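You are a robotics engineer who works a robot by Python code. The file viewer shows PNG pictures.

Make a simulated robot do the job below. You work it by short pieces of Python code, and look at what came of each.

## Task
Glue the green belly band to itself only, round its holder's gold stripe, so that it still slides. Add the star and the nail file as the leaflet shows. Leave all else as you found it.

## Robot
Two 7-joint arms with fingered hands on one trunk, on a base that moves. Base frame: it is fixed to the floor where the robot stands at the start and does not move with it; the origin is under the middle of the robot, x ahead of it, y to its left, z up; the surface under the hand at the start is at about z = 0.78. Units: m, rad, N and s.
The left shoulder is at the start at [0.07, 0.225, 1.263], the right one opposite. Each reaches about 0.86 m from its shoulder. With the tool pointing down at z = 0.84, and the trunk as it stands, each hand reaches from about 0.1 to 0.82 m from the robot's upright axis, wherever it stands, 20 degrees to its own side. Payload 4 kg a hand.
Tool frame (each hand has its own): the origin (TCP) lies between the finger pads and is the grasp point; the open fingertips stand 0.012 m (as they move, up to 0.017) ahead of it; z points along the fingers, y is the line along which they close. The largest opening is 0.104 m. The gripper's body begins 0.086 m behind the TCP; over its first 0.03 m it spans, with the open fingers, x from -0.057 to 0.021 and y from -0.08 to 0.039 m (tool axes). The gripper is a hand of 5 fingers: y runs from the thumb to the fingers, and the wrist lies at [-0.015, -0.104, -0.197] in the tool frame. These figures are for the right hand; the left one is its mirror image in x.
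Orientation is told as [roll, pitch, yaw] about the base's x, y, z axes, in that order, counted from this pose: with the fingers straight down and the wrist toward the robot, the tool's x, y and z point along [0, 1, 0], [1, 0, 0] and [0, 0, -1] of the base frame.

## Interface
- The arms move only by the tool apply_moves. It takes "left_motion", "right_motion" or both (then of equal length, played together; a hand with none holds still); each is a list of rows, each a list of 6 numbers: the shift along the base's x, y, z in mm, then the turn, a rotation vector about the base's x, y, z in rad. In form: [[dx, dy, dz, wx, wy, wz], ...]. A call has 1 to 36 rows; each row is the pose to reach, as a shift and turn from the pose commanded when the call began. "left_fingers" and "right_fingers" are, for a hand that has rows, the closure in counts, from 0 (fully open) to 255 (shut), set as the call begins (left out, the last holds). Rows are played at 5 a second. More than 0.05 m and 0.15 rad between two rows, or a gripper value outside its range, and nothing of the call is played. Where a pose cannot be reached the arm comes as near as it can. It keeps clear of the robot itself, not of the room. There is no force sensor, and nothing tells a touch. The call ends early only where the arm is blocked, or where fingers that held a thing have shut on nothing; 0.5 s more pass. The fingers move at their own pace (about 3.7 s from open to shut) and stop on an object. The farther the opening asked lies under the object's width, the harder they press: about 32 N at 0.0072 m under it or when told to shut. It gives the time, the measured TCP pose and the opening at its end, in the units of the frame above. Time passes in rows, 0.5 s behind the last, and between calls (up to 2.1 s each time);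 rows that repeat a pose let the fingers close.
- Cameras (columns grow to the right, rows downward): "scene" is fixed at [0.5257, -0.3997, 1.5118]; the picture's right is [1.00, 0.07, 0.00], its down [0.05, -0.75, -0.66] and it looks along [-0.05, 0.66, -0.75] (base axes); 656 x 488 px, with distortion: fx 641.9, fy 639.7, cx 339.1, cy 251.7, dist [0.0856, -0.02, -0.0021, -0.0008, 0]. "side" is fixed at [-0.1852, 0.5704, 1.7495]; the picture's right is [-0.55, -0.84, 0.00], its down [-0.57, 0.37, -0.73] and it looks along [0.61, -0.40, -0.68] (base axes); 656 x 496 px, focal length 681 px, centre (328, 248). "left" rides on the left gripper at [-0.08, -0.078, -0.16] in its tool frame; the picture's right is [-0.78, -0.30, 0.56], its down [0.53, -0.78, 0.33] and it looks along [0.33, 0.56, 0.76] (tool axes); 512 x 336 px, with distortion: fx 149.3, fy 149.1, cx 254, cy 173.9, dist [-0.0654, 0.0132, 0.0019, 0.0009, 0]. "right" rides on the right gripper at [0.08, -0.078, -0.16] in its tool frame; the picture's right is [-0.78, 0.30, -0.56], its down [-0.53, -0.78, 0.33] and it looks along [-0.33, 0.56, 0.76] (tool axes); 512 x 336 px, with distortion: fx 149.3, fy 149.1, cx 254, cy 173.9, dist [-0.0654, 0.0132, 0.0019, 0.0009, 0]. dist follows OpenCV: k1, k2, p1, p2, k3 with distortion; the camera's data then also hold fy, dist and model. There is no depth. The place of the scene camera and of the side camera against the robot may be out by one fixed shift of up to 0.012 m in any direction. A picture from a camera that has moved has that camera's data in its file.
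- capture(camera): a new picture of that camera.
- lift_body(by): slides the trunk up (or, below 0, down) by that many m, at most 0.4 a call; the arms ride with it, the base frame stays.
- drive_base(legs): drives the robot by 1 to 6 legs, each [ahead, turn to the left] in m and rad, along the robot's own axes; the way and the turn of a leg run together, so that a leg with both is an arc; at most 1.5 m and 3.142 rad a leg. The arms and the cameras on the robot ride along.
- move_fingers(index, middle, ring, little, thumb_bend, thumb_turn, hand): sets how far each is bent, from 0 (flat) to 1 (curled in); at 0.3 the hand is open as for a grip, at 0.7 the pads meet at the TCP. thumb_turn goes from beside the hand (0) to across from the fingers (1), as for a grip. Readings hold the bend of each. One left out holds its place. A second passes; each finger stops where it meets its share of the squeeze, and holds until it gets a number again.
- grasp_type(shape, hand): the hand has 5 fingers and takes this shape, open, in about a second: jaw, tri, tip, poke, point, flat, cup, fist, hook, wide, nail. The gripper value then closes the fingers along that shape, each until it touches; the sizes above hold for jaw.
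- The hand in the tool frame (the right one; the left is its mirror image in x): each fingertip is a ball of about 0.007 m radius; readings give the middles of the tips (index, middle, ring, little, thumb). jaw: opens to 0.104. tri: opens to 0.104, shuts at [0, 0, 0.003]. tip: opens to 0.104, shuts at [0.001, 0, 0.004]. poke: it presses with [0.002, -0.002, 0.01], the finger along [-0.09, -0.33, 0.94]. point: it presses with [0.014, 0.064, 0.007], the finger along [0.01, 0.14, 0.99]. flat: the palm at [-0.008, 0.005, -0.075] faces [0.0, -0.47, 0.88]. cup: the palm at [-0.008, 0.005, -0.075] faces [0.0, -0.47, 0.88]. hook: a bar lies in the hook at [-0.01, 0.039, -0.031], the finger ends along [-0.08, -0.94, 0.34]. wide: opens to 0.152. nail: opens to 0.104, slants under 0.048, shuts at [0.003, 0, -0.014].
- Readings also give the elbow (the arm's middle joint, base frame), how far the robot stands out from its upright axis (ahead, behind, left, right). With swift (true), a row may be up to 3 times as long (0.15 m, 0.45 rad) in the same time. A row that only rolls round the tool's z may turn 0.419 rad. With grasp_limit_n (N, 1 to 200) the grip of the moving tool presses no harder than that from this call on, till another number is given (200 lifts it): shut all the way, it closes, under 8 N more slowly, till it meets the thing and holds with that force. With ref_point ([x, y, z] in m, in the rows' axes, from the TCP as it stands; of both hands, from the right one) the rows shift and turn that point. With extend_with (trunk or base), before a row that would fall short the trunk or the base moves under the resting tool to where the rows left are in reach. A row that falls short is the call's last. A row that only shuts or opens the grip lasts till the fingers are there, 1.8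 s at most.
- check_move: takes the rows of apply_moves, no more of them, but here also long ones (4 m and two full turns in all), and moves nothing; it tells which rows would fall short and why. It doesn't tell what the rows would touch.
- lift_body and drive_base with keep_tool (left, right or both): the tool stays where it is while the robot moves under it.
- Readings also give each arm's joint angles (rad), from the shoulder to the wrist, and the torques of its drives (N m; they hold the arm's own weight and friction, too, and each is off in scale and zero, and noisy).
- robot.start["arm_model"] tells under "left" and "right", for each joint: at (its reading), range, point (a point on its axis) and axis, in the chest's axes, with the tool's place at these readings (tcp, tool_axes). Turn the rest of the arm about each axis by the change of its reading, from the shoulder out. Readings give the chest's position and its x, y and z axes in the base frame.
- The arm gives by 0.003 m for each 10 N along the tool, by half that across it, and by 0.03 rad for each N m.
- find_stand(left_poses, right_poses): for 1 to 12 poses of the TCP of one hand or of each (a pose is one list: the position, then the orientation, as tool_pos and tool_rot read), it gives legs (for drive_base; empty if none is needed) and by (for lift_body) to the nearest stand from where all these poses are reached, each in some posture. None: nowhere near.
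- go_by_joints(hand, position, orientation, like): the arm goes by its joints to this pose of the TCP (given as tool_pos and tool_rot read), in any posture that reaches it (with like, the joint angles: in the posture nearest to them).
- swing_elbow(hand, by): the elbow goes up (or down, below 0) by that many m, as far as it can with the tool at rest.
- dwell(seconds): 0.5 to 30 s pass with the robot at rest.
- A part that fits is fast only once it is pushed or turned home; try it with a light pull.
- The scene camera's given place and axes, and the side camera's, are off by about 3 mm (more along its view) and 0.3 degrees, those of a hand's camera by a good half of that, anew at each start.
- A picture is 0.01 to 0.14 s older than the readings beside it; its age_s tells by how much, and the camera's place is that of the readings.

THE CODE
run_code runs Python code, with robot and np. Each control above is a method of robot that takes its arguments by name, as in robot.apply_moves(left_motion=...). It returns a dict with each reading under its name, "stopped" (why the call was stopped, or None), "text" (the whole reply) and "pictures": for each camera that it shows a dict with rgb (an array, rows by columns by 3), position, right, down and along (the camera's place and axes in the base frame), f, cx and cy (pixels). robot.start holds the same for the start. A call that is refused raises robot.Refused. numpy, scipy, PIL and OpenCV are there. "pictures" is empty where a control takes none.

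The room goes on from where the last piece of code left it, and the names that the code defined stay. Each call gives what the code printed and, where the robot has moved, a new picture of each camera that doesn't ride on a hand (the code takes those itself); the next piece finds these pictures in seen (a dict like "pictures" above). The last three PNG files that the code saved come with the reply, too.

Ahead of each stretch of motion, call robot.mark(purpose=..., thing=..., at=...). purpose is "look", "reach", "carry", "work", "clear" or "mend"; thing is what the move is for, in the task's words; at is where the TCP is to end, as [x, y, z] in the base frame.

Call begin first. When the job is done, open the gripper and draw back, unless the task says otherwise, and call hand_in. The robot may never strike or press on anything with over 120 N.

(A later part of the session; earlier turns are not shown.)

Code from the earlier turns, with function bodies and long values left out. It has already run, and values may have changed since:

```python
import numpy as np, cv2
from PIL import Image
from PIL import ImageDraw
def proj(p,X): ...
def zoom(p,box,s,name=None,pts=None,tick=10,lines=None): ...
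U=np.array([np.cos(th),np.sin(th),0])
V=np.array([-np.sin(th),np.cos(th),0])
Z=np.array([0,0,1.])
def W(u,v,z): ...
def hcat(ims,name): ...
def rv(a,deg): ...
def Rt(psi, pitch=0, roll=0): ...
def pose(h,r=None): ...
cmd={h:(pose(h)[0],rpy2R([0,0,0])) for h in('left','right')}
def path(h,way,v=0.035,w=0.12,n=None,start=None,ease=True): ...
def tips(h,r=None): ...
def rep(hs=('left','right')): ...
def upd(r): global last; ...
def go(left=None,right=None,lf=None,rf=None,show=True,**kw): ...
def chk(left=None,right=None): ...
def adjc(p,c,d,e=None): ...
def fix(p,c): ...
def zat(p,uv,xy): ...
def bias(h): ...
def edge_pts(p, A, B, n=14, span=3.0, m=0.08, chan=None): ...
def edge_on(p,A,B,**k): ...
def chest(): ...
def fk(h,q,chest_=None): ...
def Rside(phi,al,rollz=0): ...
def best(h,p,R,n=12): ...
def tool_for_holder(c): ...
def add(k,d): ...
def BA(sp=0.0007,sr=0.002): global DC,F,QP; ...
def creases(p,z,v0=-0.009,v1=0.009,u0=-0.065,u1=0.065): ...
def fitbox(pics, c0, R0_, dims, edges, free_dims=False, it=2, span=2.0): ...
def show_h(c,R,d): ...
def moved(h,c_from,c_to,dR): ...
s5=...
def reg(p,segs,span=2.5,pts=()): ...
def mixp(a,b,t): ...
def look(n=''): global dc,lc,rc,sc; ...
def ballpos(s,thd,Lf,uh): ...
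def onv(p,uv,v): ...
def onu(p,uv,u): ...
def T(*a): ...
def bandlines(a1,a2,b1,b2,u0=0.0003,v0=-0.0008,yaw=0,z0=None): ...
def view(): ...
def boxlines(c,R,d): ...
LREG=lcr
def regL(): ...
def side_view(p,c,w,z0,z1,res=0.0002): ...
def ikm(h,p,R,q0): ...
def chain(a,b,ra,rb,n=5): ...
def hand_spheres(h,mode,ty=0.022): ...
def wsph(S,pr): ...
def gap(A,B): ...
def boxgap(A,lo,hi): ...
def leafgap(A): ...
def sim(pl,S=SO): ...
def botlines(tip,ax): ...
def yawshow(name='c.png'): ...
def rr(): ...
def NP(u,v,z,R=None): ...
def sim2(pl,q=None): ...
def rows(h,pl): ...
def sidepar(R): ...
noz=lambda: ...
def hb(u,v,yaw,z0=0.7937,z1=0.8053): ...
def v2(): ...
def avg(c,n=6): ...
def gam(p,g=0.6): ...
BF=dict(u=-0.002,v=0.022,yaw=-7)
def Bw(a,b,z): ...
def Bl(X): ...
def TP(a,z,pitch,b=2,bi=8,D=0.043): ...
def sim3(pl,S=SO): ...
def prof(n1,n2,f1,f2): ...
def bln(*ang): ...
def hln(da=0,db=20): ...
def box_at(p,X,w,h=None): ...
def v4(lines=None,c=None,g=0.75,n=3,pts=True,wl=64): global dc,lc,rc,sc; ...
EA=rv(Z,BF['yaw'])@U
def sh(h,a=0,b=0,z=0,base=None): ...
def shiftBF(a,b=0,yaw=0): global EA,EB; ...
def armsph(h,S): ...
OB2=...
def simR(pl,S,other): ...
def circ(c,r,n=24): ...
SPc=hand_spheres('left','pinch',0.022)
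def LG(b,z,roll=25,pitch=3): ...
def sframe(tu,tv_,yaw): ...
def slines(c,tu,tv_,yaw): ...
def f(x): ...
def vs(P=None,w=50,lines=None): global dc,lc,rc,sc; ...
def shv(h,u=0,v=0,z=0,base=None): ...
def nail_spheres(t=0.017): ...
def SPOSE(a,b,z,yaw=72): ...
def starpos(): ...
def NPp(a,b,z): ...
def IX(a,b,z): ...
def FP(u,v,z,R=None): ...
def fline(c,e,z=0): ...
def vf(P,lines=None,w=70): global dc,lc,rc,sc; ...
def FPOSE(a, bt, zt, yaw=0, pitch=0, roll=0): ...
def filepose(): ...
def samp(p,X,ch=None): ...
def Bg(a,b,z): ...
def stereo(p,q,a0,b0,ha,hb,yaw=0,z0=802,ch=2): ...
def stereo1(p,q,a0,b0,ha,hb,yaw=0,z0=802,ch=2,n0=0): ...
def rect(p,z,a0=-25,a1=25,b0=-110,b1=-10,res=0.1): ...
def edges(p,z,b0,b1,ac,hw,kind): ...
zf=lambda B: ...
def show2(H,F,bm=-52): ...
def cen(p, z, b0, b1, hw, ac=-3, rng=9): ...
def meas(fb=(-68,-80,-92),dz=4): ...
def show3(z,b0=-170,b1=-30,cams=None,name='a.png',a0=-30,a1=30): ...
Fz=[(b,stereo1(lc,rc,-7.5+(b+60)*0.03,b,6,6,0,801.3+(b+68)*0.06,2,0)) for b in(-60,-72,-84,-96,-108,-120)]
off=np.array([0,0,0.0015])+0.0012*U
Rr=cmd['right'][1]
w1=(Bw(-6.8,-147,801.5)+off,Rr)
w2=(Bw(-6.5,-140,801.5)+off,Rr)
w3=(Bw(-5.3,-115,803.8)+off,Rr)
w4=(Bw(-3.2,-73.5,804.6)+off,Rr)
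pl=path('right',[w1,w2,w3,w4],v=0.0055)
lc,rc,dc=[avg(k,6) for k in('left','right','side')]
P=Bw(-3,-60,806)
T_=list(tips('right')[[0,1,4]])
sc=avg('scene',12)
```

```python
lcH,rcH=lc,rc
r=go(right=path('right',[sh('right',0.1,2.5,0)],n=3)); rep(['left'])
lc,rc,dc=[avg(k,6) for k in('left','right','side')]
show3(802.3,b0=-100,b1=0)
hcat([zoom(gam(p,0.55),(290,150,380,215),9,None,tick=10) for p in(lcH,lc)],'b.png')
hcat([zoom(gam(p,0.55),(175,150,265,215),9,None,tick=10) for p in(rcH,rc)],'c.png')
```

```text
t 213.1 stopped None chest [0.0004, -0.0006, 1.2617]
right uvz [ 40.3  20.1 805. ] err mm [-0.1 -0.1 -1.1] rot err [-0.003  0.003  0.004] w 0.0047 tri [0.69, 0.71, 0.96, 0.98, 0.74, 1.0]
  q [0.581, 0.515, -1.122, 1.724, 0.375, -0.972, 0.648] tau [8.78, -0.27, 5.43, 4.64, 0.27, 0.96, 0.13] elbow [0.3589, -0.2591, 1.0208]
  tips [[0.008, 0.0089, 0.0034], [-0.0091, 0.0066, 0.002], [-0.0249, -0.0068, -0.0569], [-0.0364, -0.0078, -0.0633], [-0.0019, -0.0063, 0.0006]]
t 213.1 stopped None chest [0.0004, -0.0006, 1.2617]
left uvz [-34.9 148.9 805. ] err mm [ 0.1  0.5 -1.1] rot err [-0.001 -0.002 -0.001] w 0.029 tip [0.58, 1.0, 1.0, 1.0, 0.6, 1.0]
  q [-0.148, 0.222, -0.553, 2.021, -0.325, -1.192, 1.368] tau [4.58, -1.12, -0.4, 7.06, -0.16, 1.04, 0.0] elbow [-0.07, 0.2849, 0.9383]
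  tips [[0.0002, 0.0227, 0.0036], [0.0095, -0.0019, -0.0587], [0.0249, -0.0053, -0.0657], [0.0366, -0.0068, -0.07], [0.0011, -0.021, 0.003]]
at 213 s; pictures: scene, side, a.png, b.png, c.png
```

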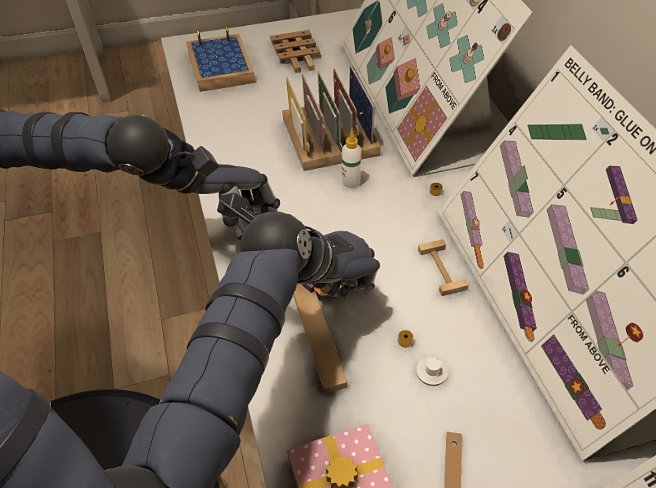

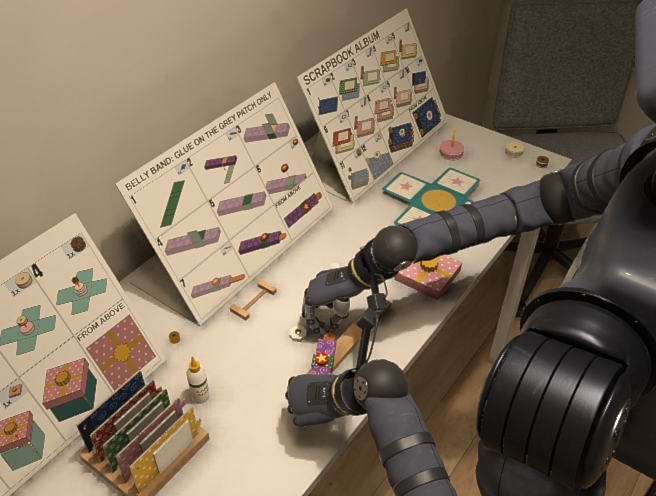

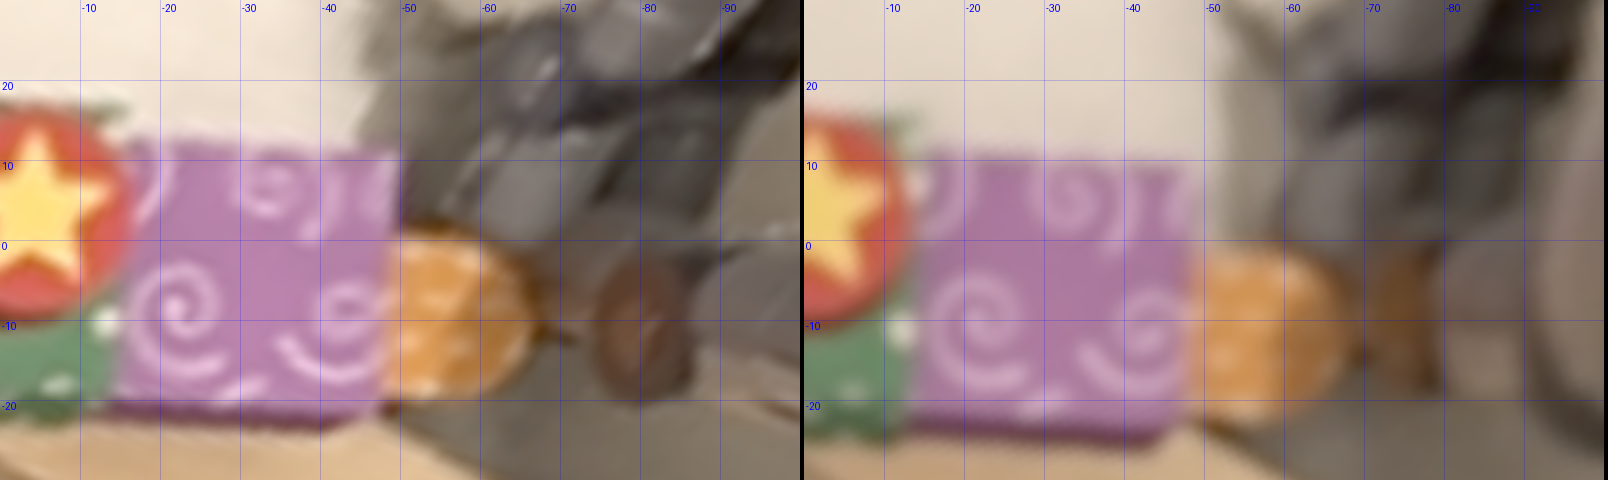

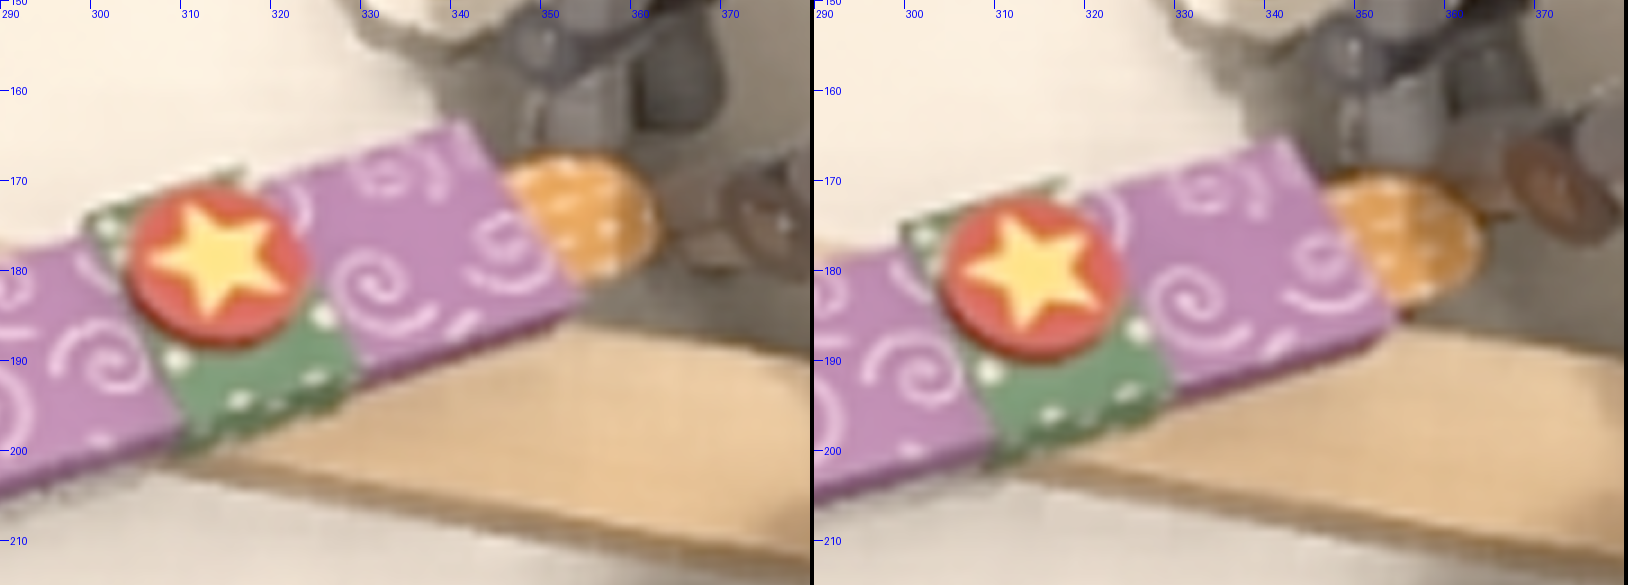

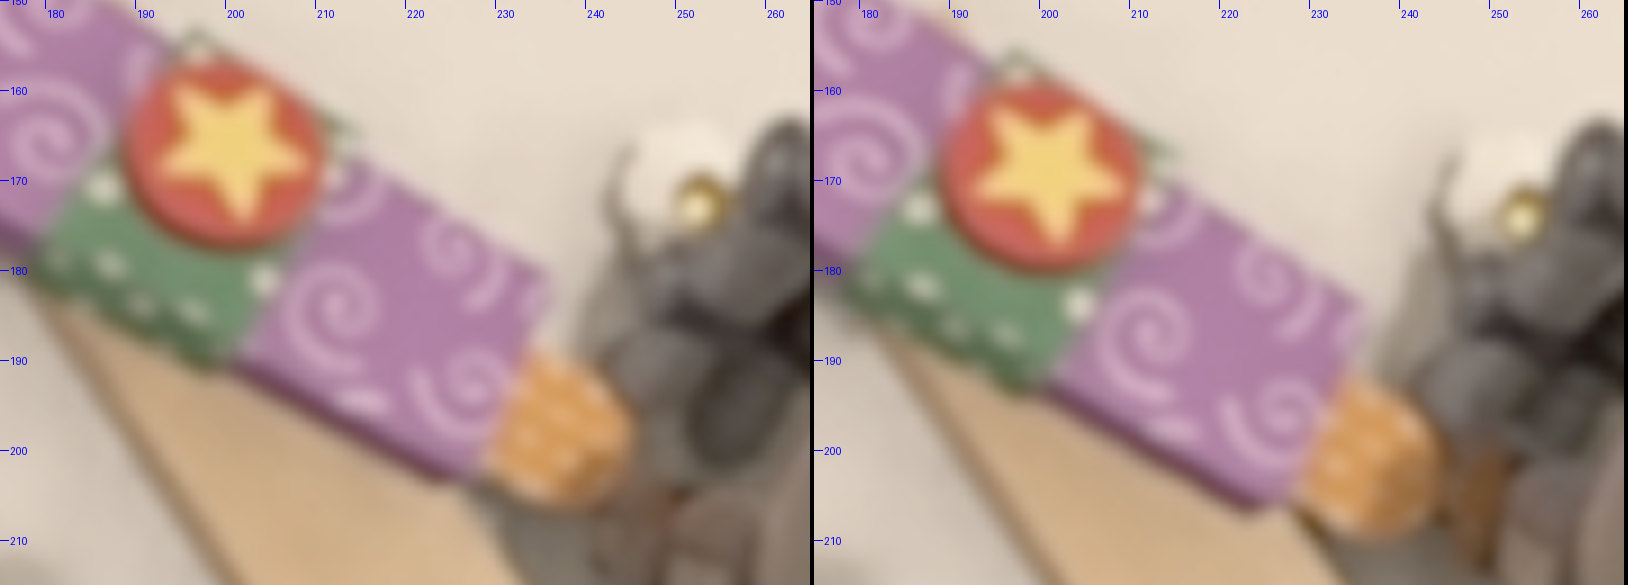

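```python
lcH,rcH=lc,rc
r=go(right=path('right',[sh('right',0.3,4.5,0)],n=4)); rep(['left'])
lc,rc,dc=[avg(k,6) for k in('left','right','side')]
show3(802.3,b0=-100,b1=0)
hcat([zoom(gam(p,0.55),(230,150,380,230),5.3,None,tick=10) for p in(lcH,lc)],'b.png')
hcat([zoom(gam(p,0.55),(175,150,265,215),9,None,tick=10) for p in(rcH,rc)],'c.png')
```

```text
t 214.6 stopped None chest [0.0001, -0.0007, 1.2617]
right uvz [ 39.8  23.6 806.5] err mm [ 1.4 -0.7  0.4] rot err [-0.005  0.001  0.004] w 0.0042 tri [0.67, 0.69, 0.95, 0.96, 0.68, 1.0]
  q [0.581, 0.508, -1.124, 1.728, 0.37, -0.981, 0.651] tau [7.45, -0.58, 3.49, 4.43, 0.7, 0.7, 0.15] elbow [0.3585, -0.2579, 1.0206]
  tips [[0.0098, 0.0108, 0.0042], [-0.0089, 0.0091, 0.0045], [-0.0237, -0.007, -0.0543], [-0.0361, -0.0085, -0.0619], [-0.0022, -0.0125, 0.0027]]
t 214.6 stopped None chest [0.0001, -0.0007, 1.2617]
left uvz [-35.4 149.  807.2] err mm [-0.4  0.6  1.1] rot err [-0.001 -0.006 -0.003] w 0.0282 tip [0.58, 1.0, 1.0, 1.0, 0.59, 1.0]
  q [-0.148, 0.222, -0.553, 2.023, -0.323, -1.192, 1.367] tau [4.1, -0.91, -0.54, 6.04, 0.08, 0.89, 0.01] elbow [-0.07, 0.2849, 0.9383]
  tips [[0.0002, 0.0227, 0.0036], [0.0095, -0.0019, -0.0587], [0.0249, -0.0053, -0.0657], [0.0366, -0.0068, -0.07], [0.0015, -0.0205, 0.0024]]
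at 215 s; pictures: scene, side, a.png, b.png, c.png
```

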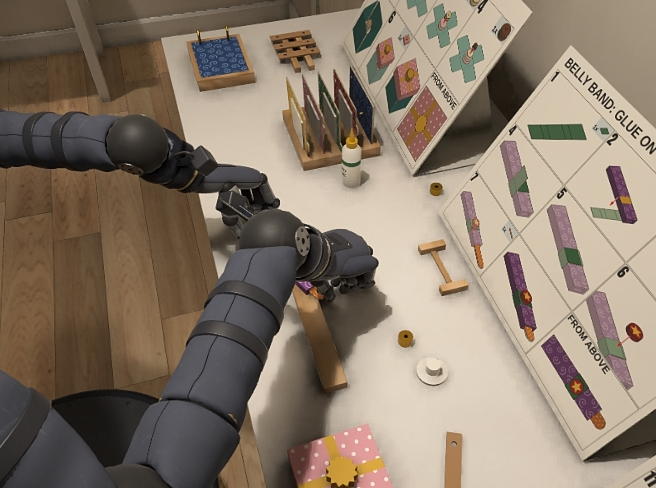

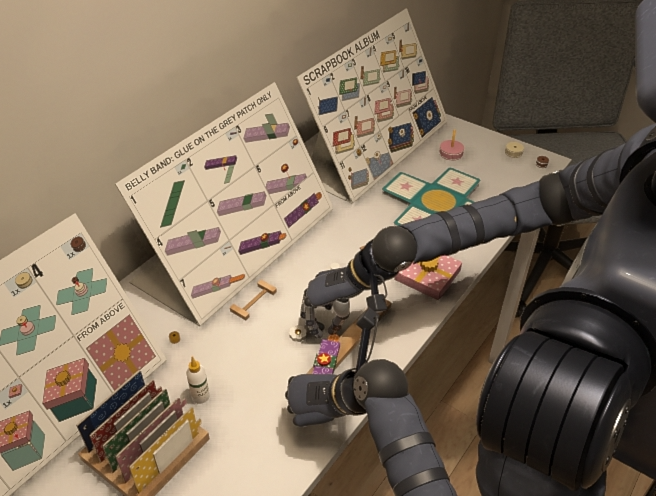

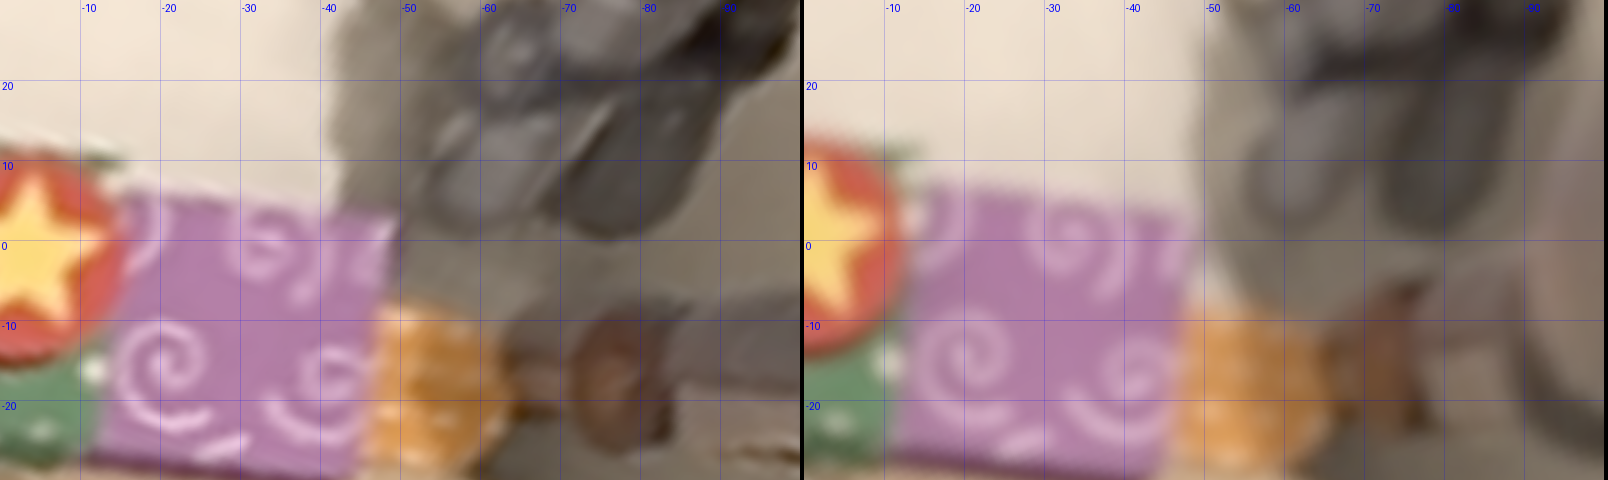

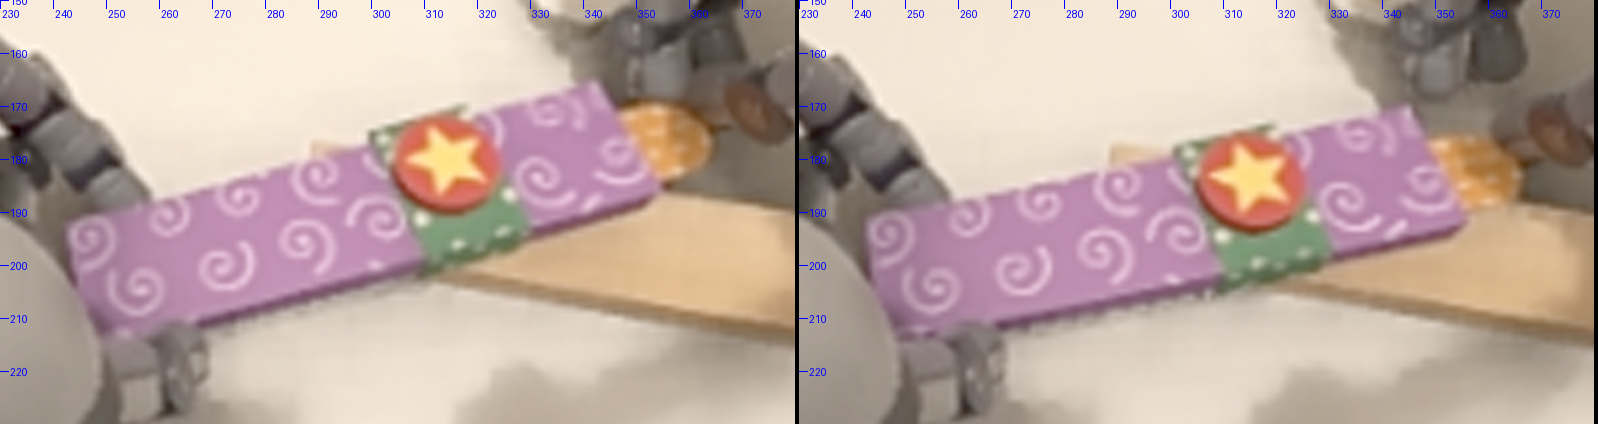

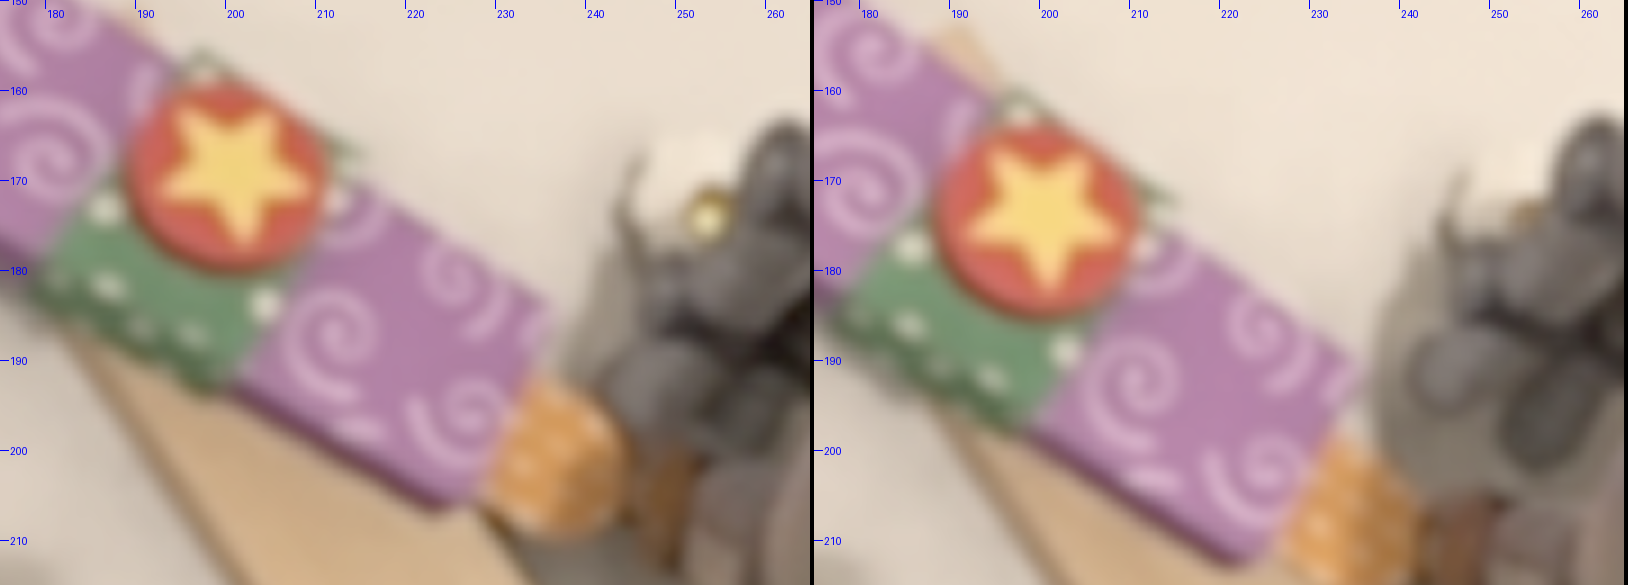

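```python
RT=W(0.115,-0.135,0.90)
robot.mark(purpose='clear',thing='nail file',at=[float(x) for x in RT])
r=go(right=path('right',[sh('right',0,-14,0),sh('right',0,-45,14)],v=0.012)); rep(['left'])
lc,rc,dc,sc=[avg(k,6) for k in('left','right','side','scene')]
H=[stereo(lc,rc,-5+0.07*b,b,9,8,0,808,1)[0] for b in(-37,-24,28,45,62)]; print(np.array(H).tolist())
for p in(lc,rc): print([cen(p,H[i][0],b-5,b+5,16,ac=-5+0.07*b) for i,b in enumerate((-39,-24,28,45,58))])
show3(H[1][0],b0=-90,b1=110,a0=-40,a1=40)
hcat([zoom(gam(p,0.55),box_at(p,Bw(-5,-20,806),110),800/110,None,tick=10) for p in(lc,rc)],'b.png')
```

```text
t 216.5 stopped None chest [0.0004, -0.0006, 1.2618]
right uvz [ 61.9 -15.4 817.5] err mm [ 0.3 -1.  -2.6] rot err [-0.003  0.003  0.004] w 0.0035 tri [0.67, 0.69, 0.95, 0.96, 0.69, 1.0]
  q [0.635, 0.595, -1.114, 1.719, 0.49, -0.929, 0.588] tau [9.55, 1.65, 6.61, 3.48, -0.22, 0.76, 0.02] elbow [0.3731, -0.2775, 1.0397]
  tips [[0.0098, 0.0108, 0.0042], [-0.0089, 0.0091, 0.0045], [-0.0237, -0.007, -0.0543], [-0.0354, -0.0082, -0.0613], [-0.0006, -0.0109, 0.0032]]
t 216.5 stopped None chest [0.0004, -0.0006, 1.2618]
left uvz [-34.2 148.2 807.1] err mm [ 0.8 -0.2  1. ] rot err [-0.001 -0.003 -0.001] w 0.0271 tip [0.58, 1.0, 1.0, 1.0, 0.6, 1.0]
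  q [-0.147, 0.22, -0.553, 2.019, -0.325, -1.192, 1.368] tau [3.88, -0.55, 0.2, 6.03, -0.51, 0.71, -0.09] elbow [-0.0691, 0.2803, 0.9382]
  tips [[0.0002, 0.0227, 0.0036], [0.0095, -0.0019, -0.0587], [0.0249, -0.0053, -0.0657], [0.0366, -0.0068, -0.07], [-0.002, -0.0212, 0.0033]]
[[809.17, -0.27], [809.35, -0.31], [809.18, -0.26], [809.35, -0.19], [809.43, -0.08]]
[-1.53, -1.98, -1.34, -0.95, -0.99]
[-1.68, -1.53, -1.24, -0.95, 7.31]
at 217 s; pictures: scene, side, a.png, b.png
```

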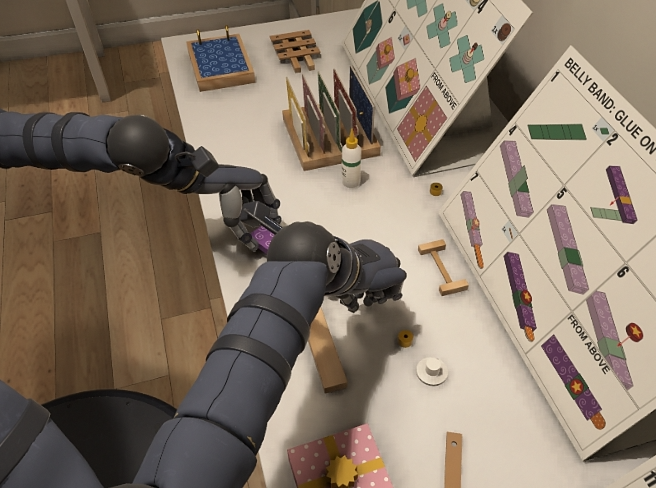

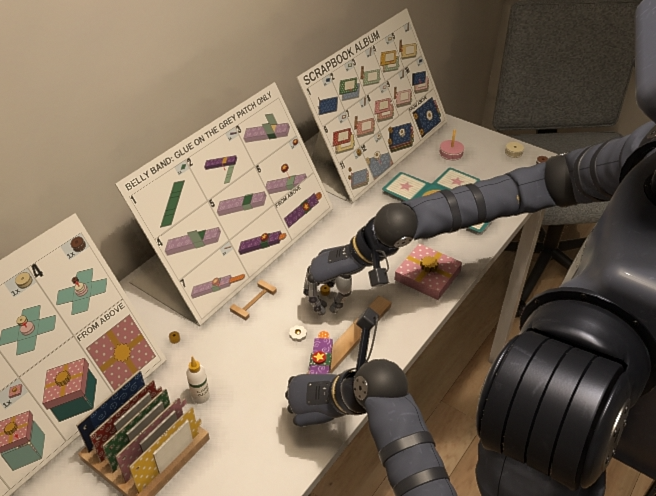

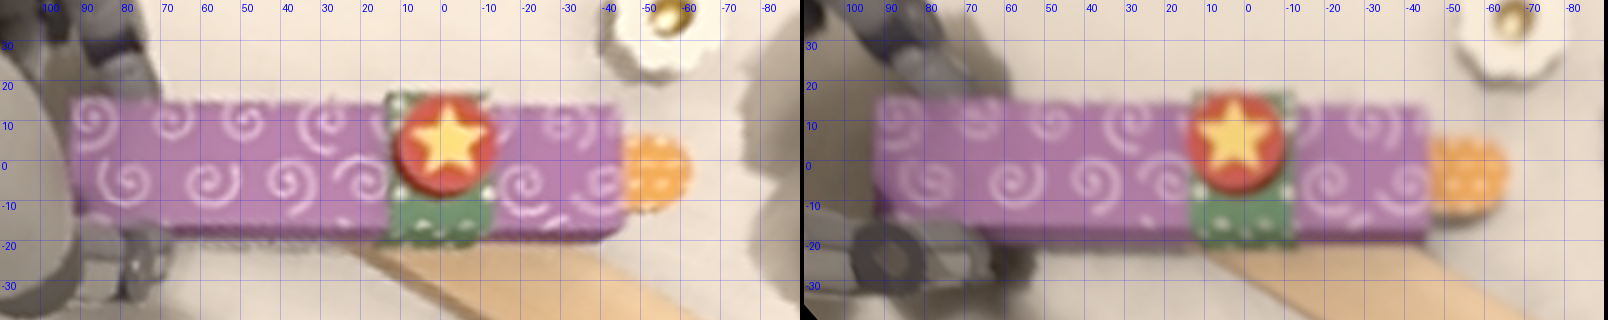

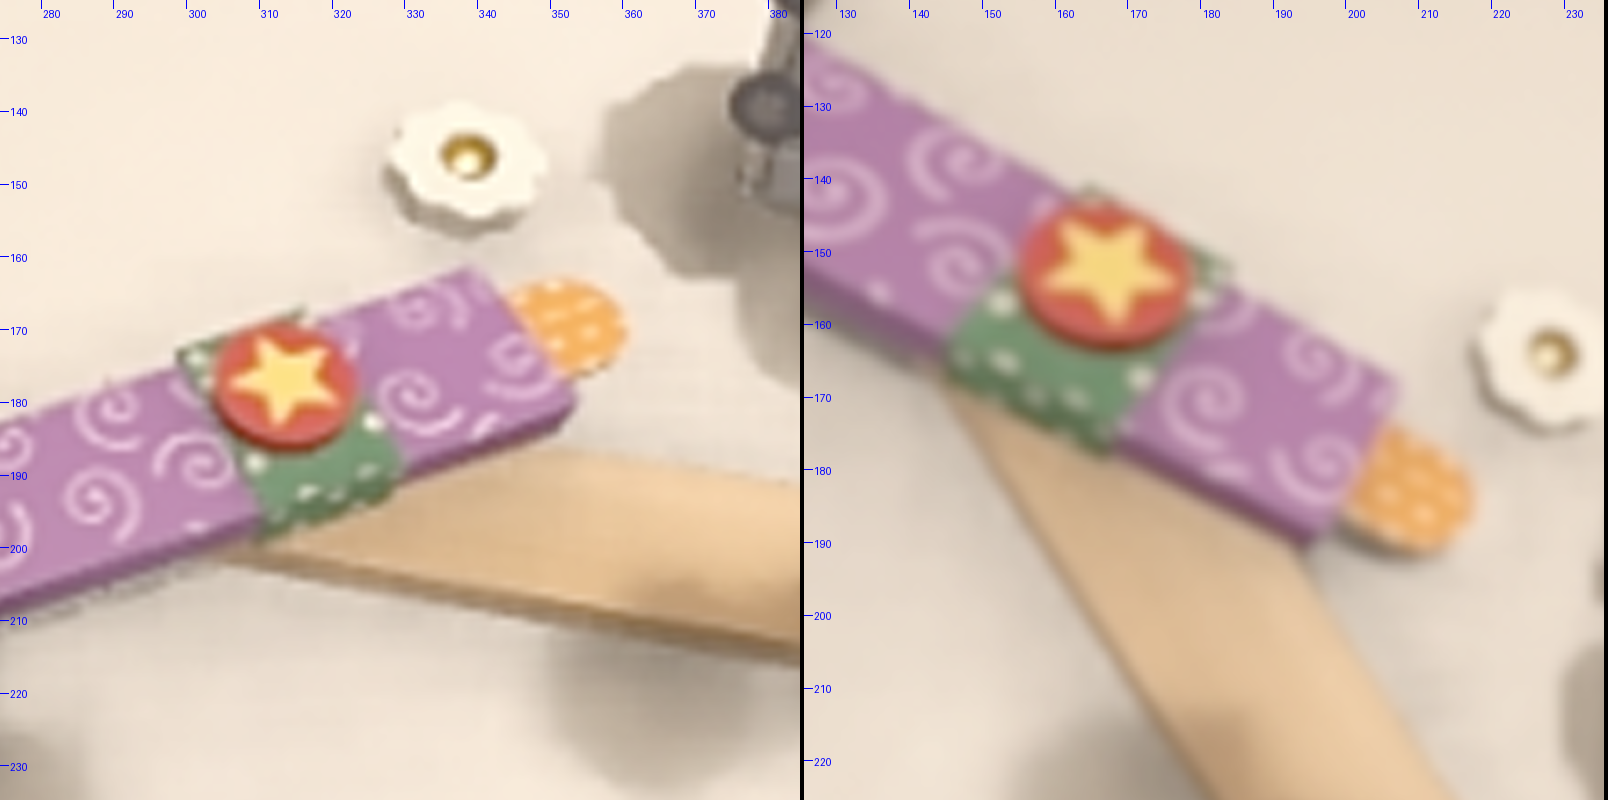

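```python
def rectW(p,z,u0,u1,v0,v1,res=0.1):
    A,B=np.meshgrid(np.arange(u1,u0,-res),np.arange(v1,v0,-res),indexing='ij')
    X=W(0,0,0)+(A[...,None]*U+B[...,None]*V+z*Z)/1000
    uv=proj(p,X).astype(np.float32); return cv2.remap(p['rgb'],uv[...,0],uv[...,1],cv2.INTER_CUBIC)
def ruler(a,top,res=0.1,step=10):
    im=Image.fromarray(a); d=ImageDraw.Draw(im,'RGBA')
    for b in range(int(top//step*step),int(top-im.width*res),-step): d.line([((top-b)/res,0),((top-b)/res,im.height)],fill=(0,0,255,50)); d.text(((top-b)/res+2,2),str(b),fill=(0,0,255,255))
    return np.array(im)
rows_=[ruler(rectW(gam(LREG,0.7),806,-25,25,-60,110),110),ruler(rectW(gam(s5,0.7),806,-25,25,-60,110),110)]
Image.fromarray(np.vstack(rows_)).save('a.png')
rows_=[ruler(rect(gam(p,0.7),809.3,-25,25,-70,100),100) for p in(lc,rc)]
Image.fromarray(np.vstack(rows_)).save('b.png')
print(stereo1(lc,rc,-10,0,5,13,0,811,1,-0.3), stereo1(lc,rc,2,0,9,9,0,816,1,-0.3))
```

```text
(811.57, -0.21, 0.915) (816.95, -0.3, 0.949)
at 217 s; pictures: a.png, b.png
```

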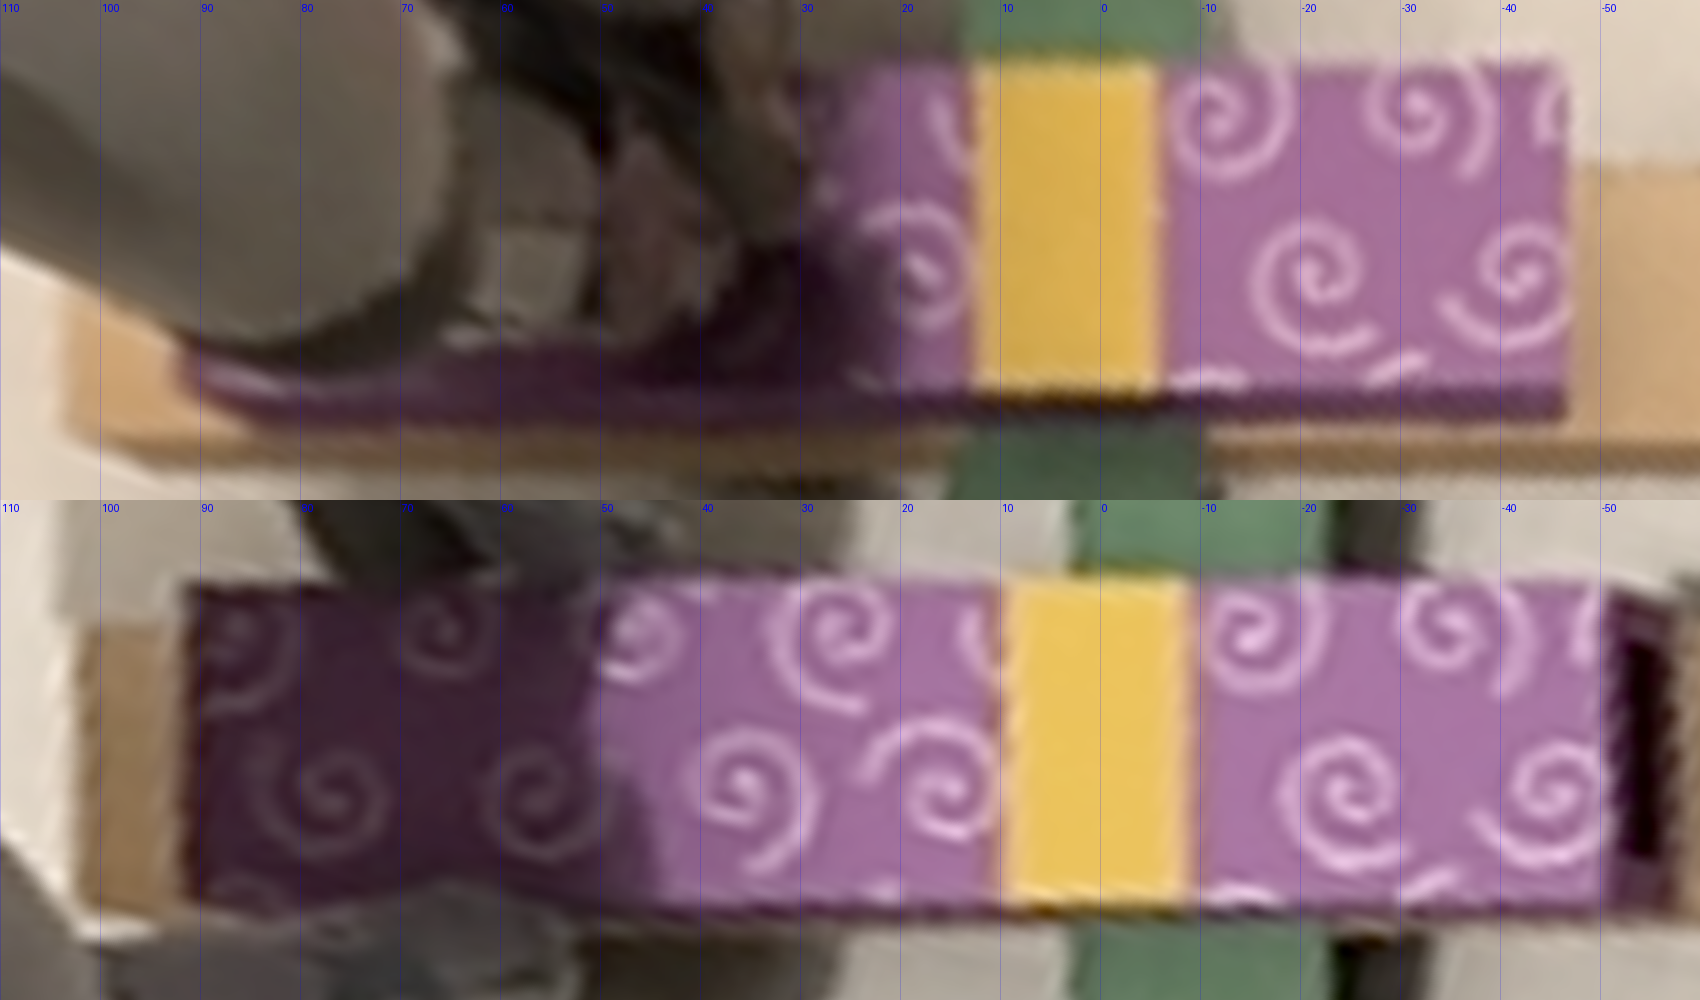

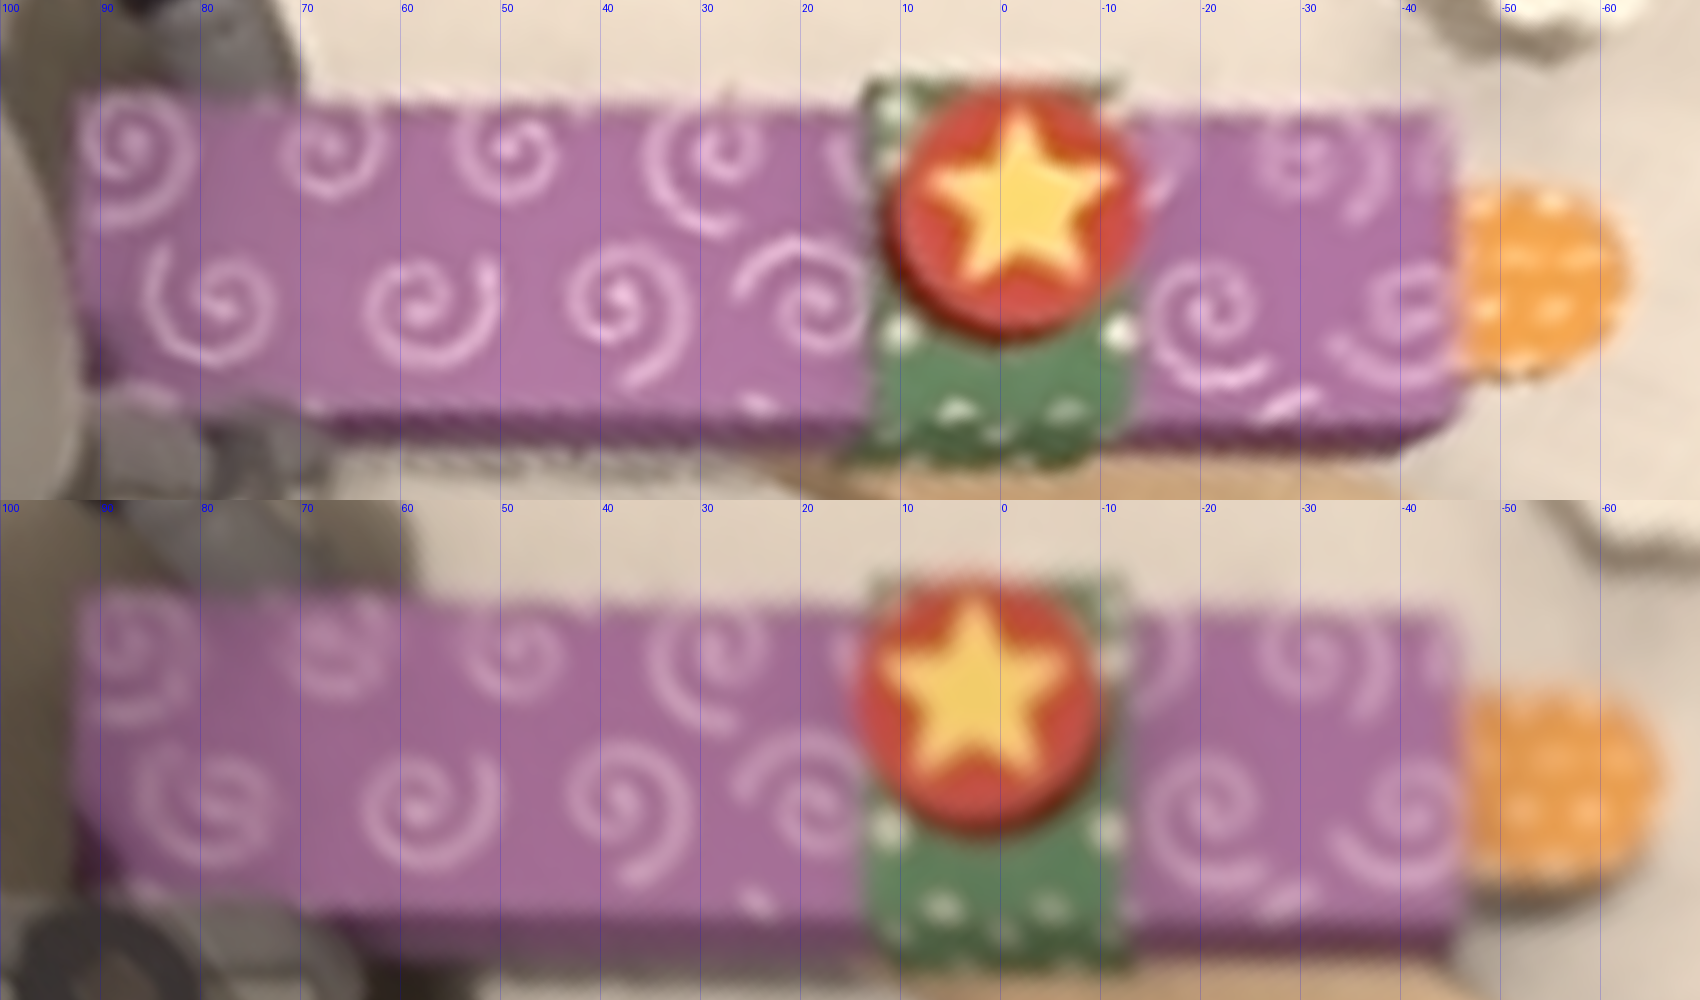

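```python
offL=cmd['left'][0]-pose('left')[0]; offL=np.array([0,0,0.0])-0.0009*U
cb=Bw(-1.4,0.3,802)+offL
dR=rv(Z,-30.3)
ce=W(0,0.014,0.802)+offL
a1=moved('left',cb,cb+0.008*Z,rv(EA,-1.0))
a2=moved('left',cb,ce+0.009*Z+0.004*V,dR@rv(EA,-1.0))
a3=moved('left',cb,ce+0.004*Z,dR)
pr=path('right',[(W(0.095,-0.07,0.865),cmd['right'][1]),(RT,cmd['right'][1])],v=0.016)
plf=path('left',[a1],n=3)+path('left',[a2,a3],v=0.008,w=0.045,start=a1)
print(len(pr),len(plf))
SO=hand_spheres('right','tri',0.04)
n=max(len(pr),len(plf))
print([gap(wsph(SO,pr[min(i,len(pr)-1)]),wsph(SPc,plf[min(i,len(plf)-1)]))[0] for i in range(n)])
for k in('gift','star','flower','bead'): print(k,min(boxgap(wsph(SO,p),*OB2[k]) for p in pr),min(boxgap(wsph(SPc,p),*OB2[k]) for p in plf))
print(chk(left=plf,right=pr+[pr[-1]]*(len(plf)-len(pr)))['stopped'])
```

```text
13 19
[np.float64(54.7), np.float64(63.5), np.float64(75.8), np.float64(87.7), np.float64(99.1), np.float64(110.0), np.float64(121.1), np.float64(132.7), np.float64(144.5), np.float64(156.7), np.float64(169.1), np.float64(175.8), np.float64(176.6), np.float64(174.6), np.float64(172.7), np.float64(170.8), np.float64(168.9), np.float64(164.9), np.float64(163.5)]
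gift 53.9 236.9
star 71.3 215.0
flower 26.4 49.1
bead 45.8 160.9
every row is in reach
left fingertips at the last pose, as now bent (base frame): [[0.442, 0.197, 0.806], [0.408, 0.22, 0.86], [0.399, 0.235, 0.859], [0.392, 0.246, 0.858], [0.402, 0.179, 0.809]]
right fingertips at the last pose, as now bent (base frame): [[0.607, 0.034, 0.895], [0.62, 0.022, 0.895], [0.621, -0.002, 0.953], [0.63, -0.011, 0.959], [0.601, 0.012, 0.895]]
None
at 217 s; pictures: scene, side
```

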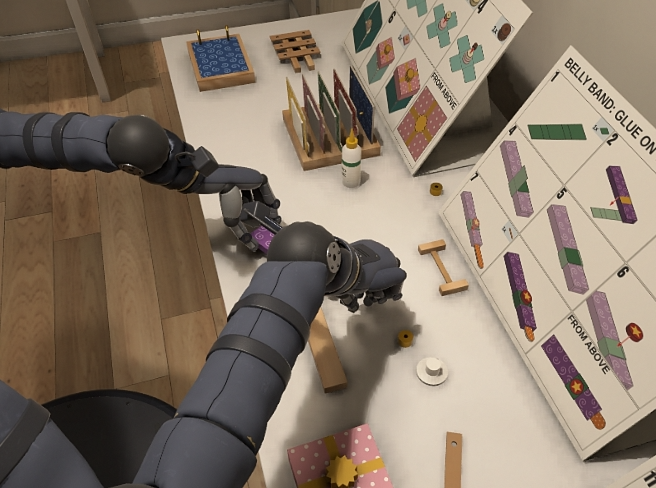

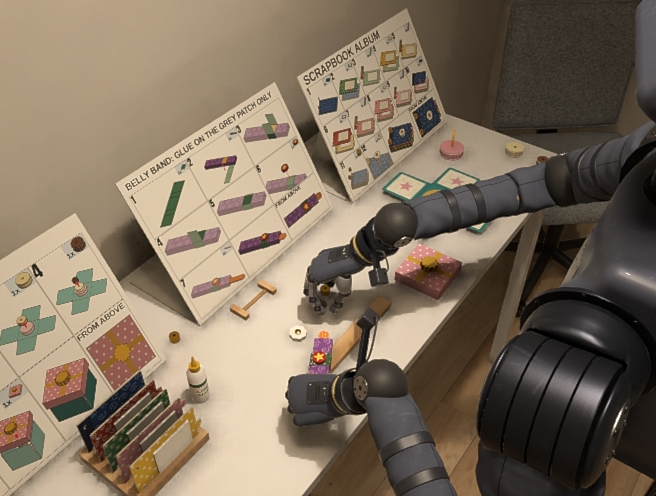

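```python
robot.mark(purpose='carry',thing='holder with belly band',at=[float(x) for x in a3[0]-0.005*Z])
r=go(left=plf,right=pr,rf=0)
BF0=dict(BF)
lc,rc,dc,sc=[avg(k,6) for k in('left','right','side','scene')]
P=W(0,0.02,0.803)
hcat([zoom(gam(p,0.6),box_at(p,P,170),800/170,None,tick=10) for p in(lc,rc)],'a.png')
hcat([zoom(gam(p,0.6),box_at(p,P,140),800/140,None,tick=10) for p in(sc,dc)],'b.png')
```

```text
t 220.8 stopped None chest [0.0003, -0.0006, 1.2618]
left uvz [ -0.1  91.  810.3] err mm [0.3 0.6 0.2] rot err [ 0.003 -0.    -0.004] w 0.0281 tip [0.58, 1.0, 1.0, 1.0, 0.59, 1.0]
  q [0.143, 0.34, -0.691, 1.861, 0.168, -1.044, 0.976] tau [8.22, -0.46, 1.55, 5.93, -0.28, 0.77, -0.05] elbow [0.0056, 0.3511, 0.9536]
  tips [[-0.0013, 0.0217, 0.0048], [0.0095, -0.0019, -0.0587], [0.0249, -0.0053, -0.0657], [0.0366, -0.0068, -0.07], [0.0007, -0.0206, 0.0033]]
right uvz [ 112.8 -134.1  898. ] err mm [-2.2  0.9 -2. ] rot err [-0.004  0.003  0.004] w 0.0984 tri [0.32, 0.3, 0.95, 0.96, 0.33, 0.97]
  q [0.787, 0.846, -1.018, 1.7, 0.927, -0.897, 0.283] tau [10.43, 3.66, 8.53, 2.46, -0.02, 0.75, -0.02] elbow [0.3934, -0.3404, 1.1069]
  tips [[0.0088, 0.0548, 0.0041], [-0.0089, 0.0589, 0.0044], [-0.0237, -0.007, -0.0543], [-0.0354, -0.0082, -0.0613], [0.0001, -0.0588, 0.0019]]
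at 221 s; pictures: scene, side, a.png, b.png
```

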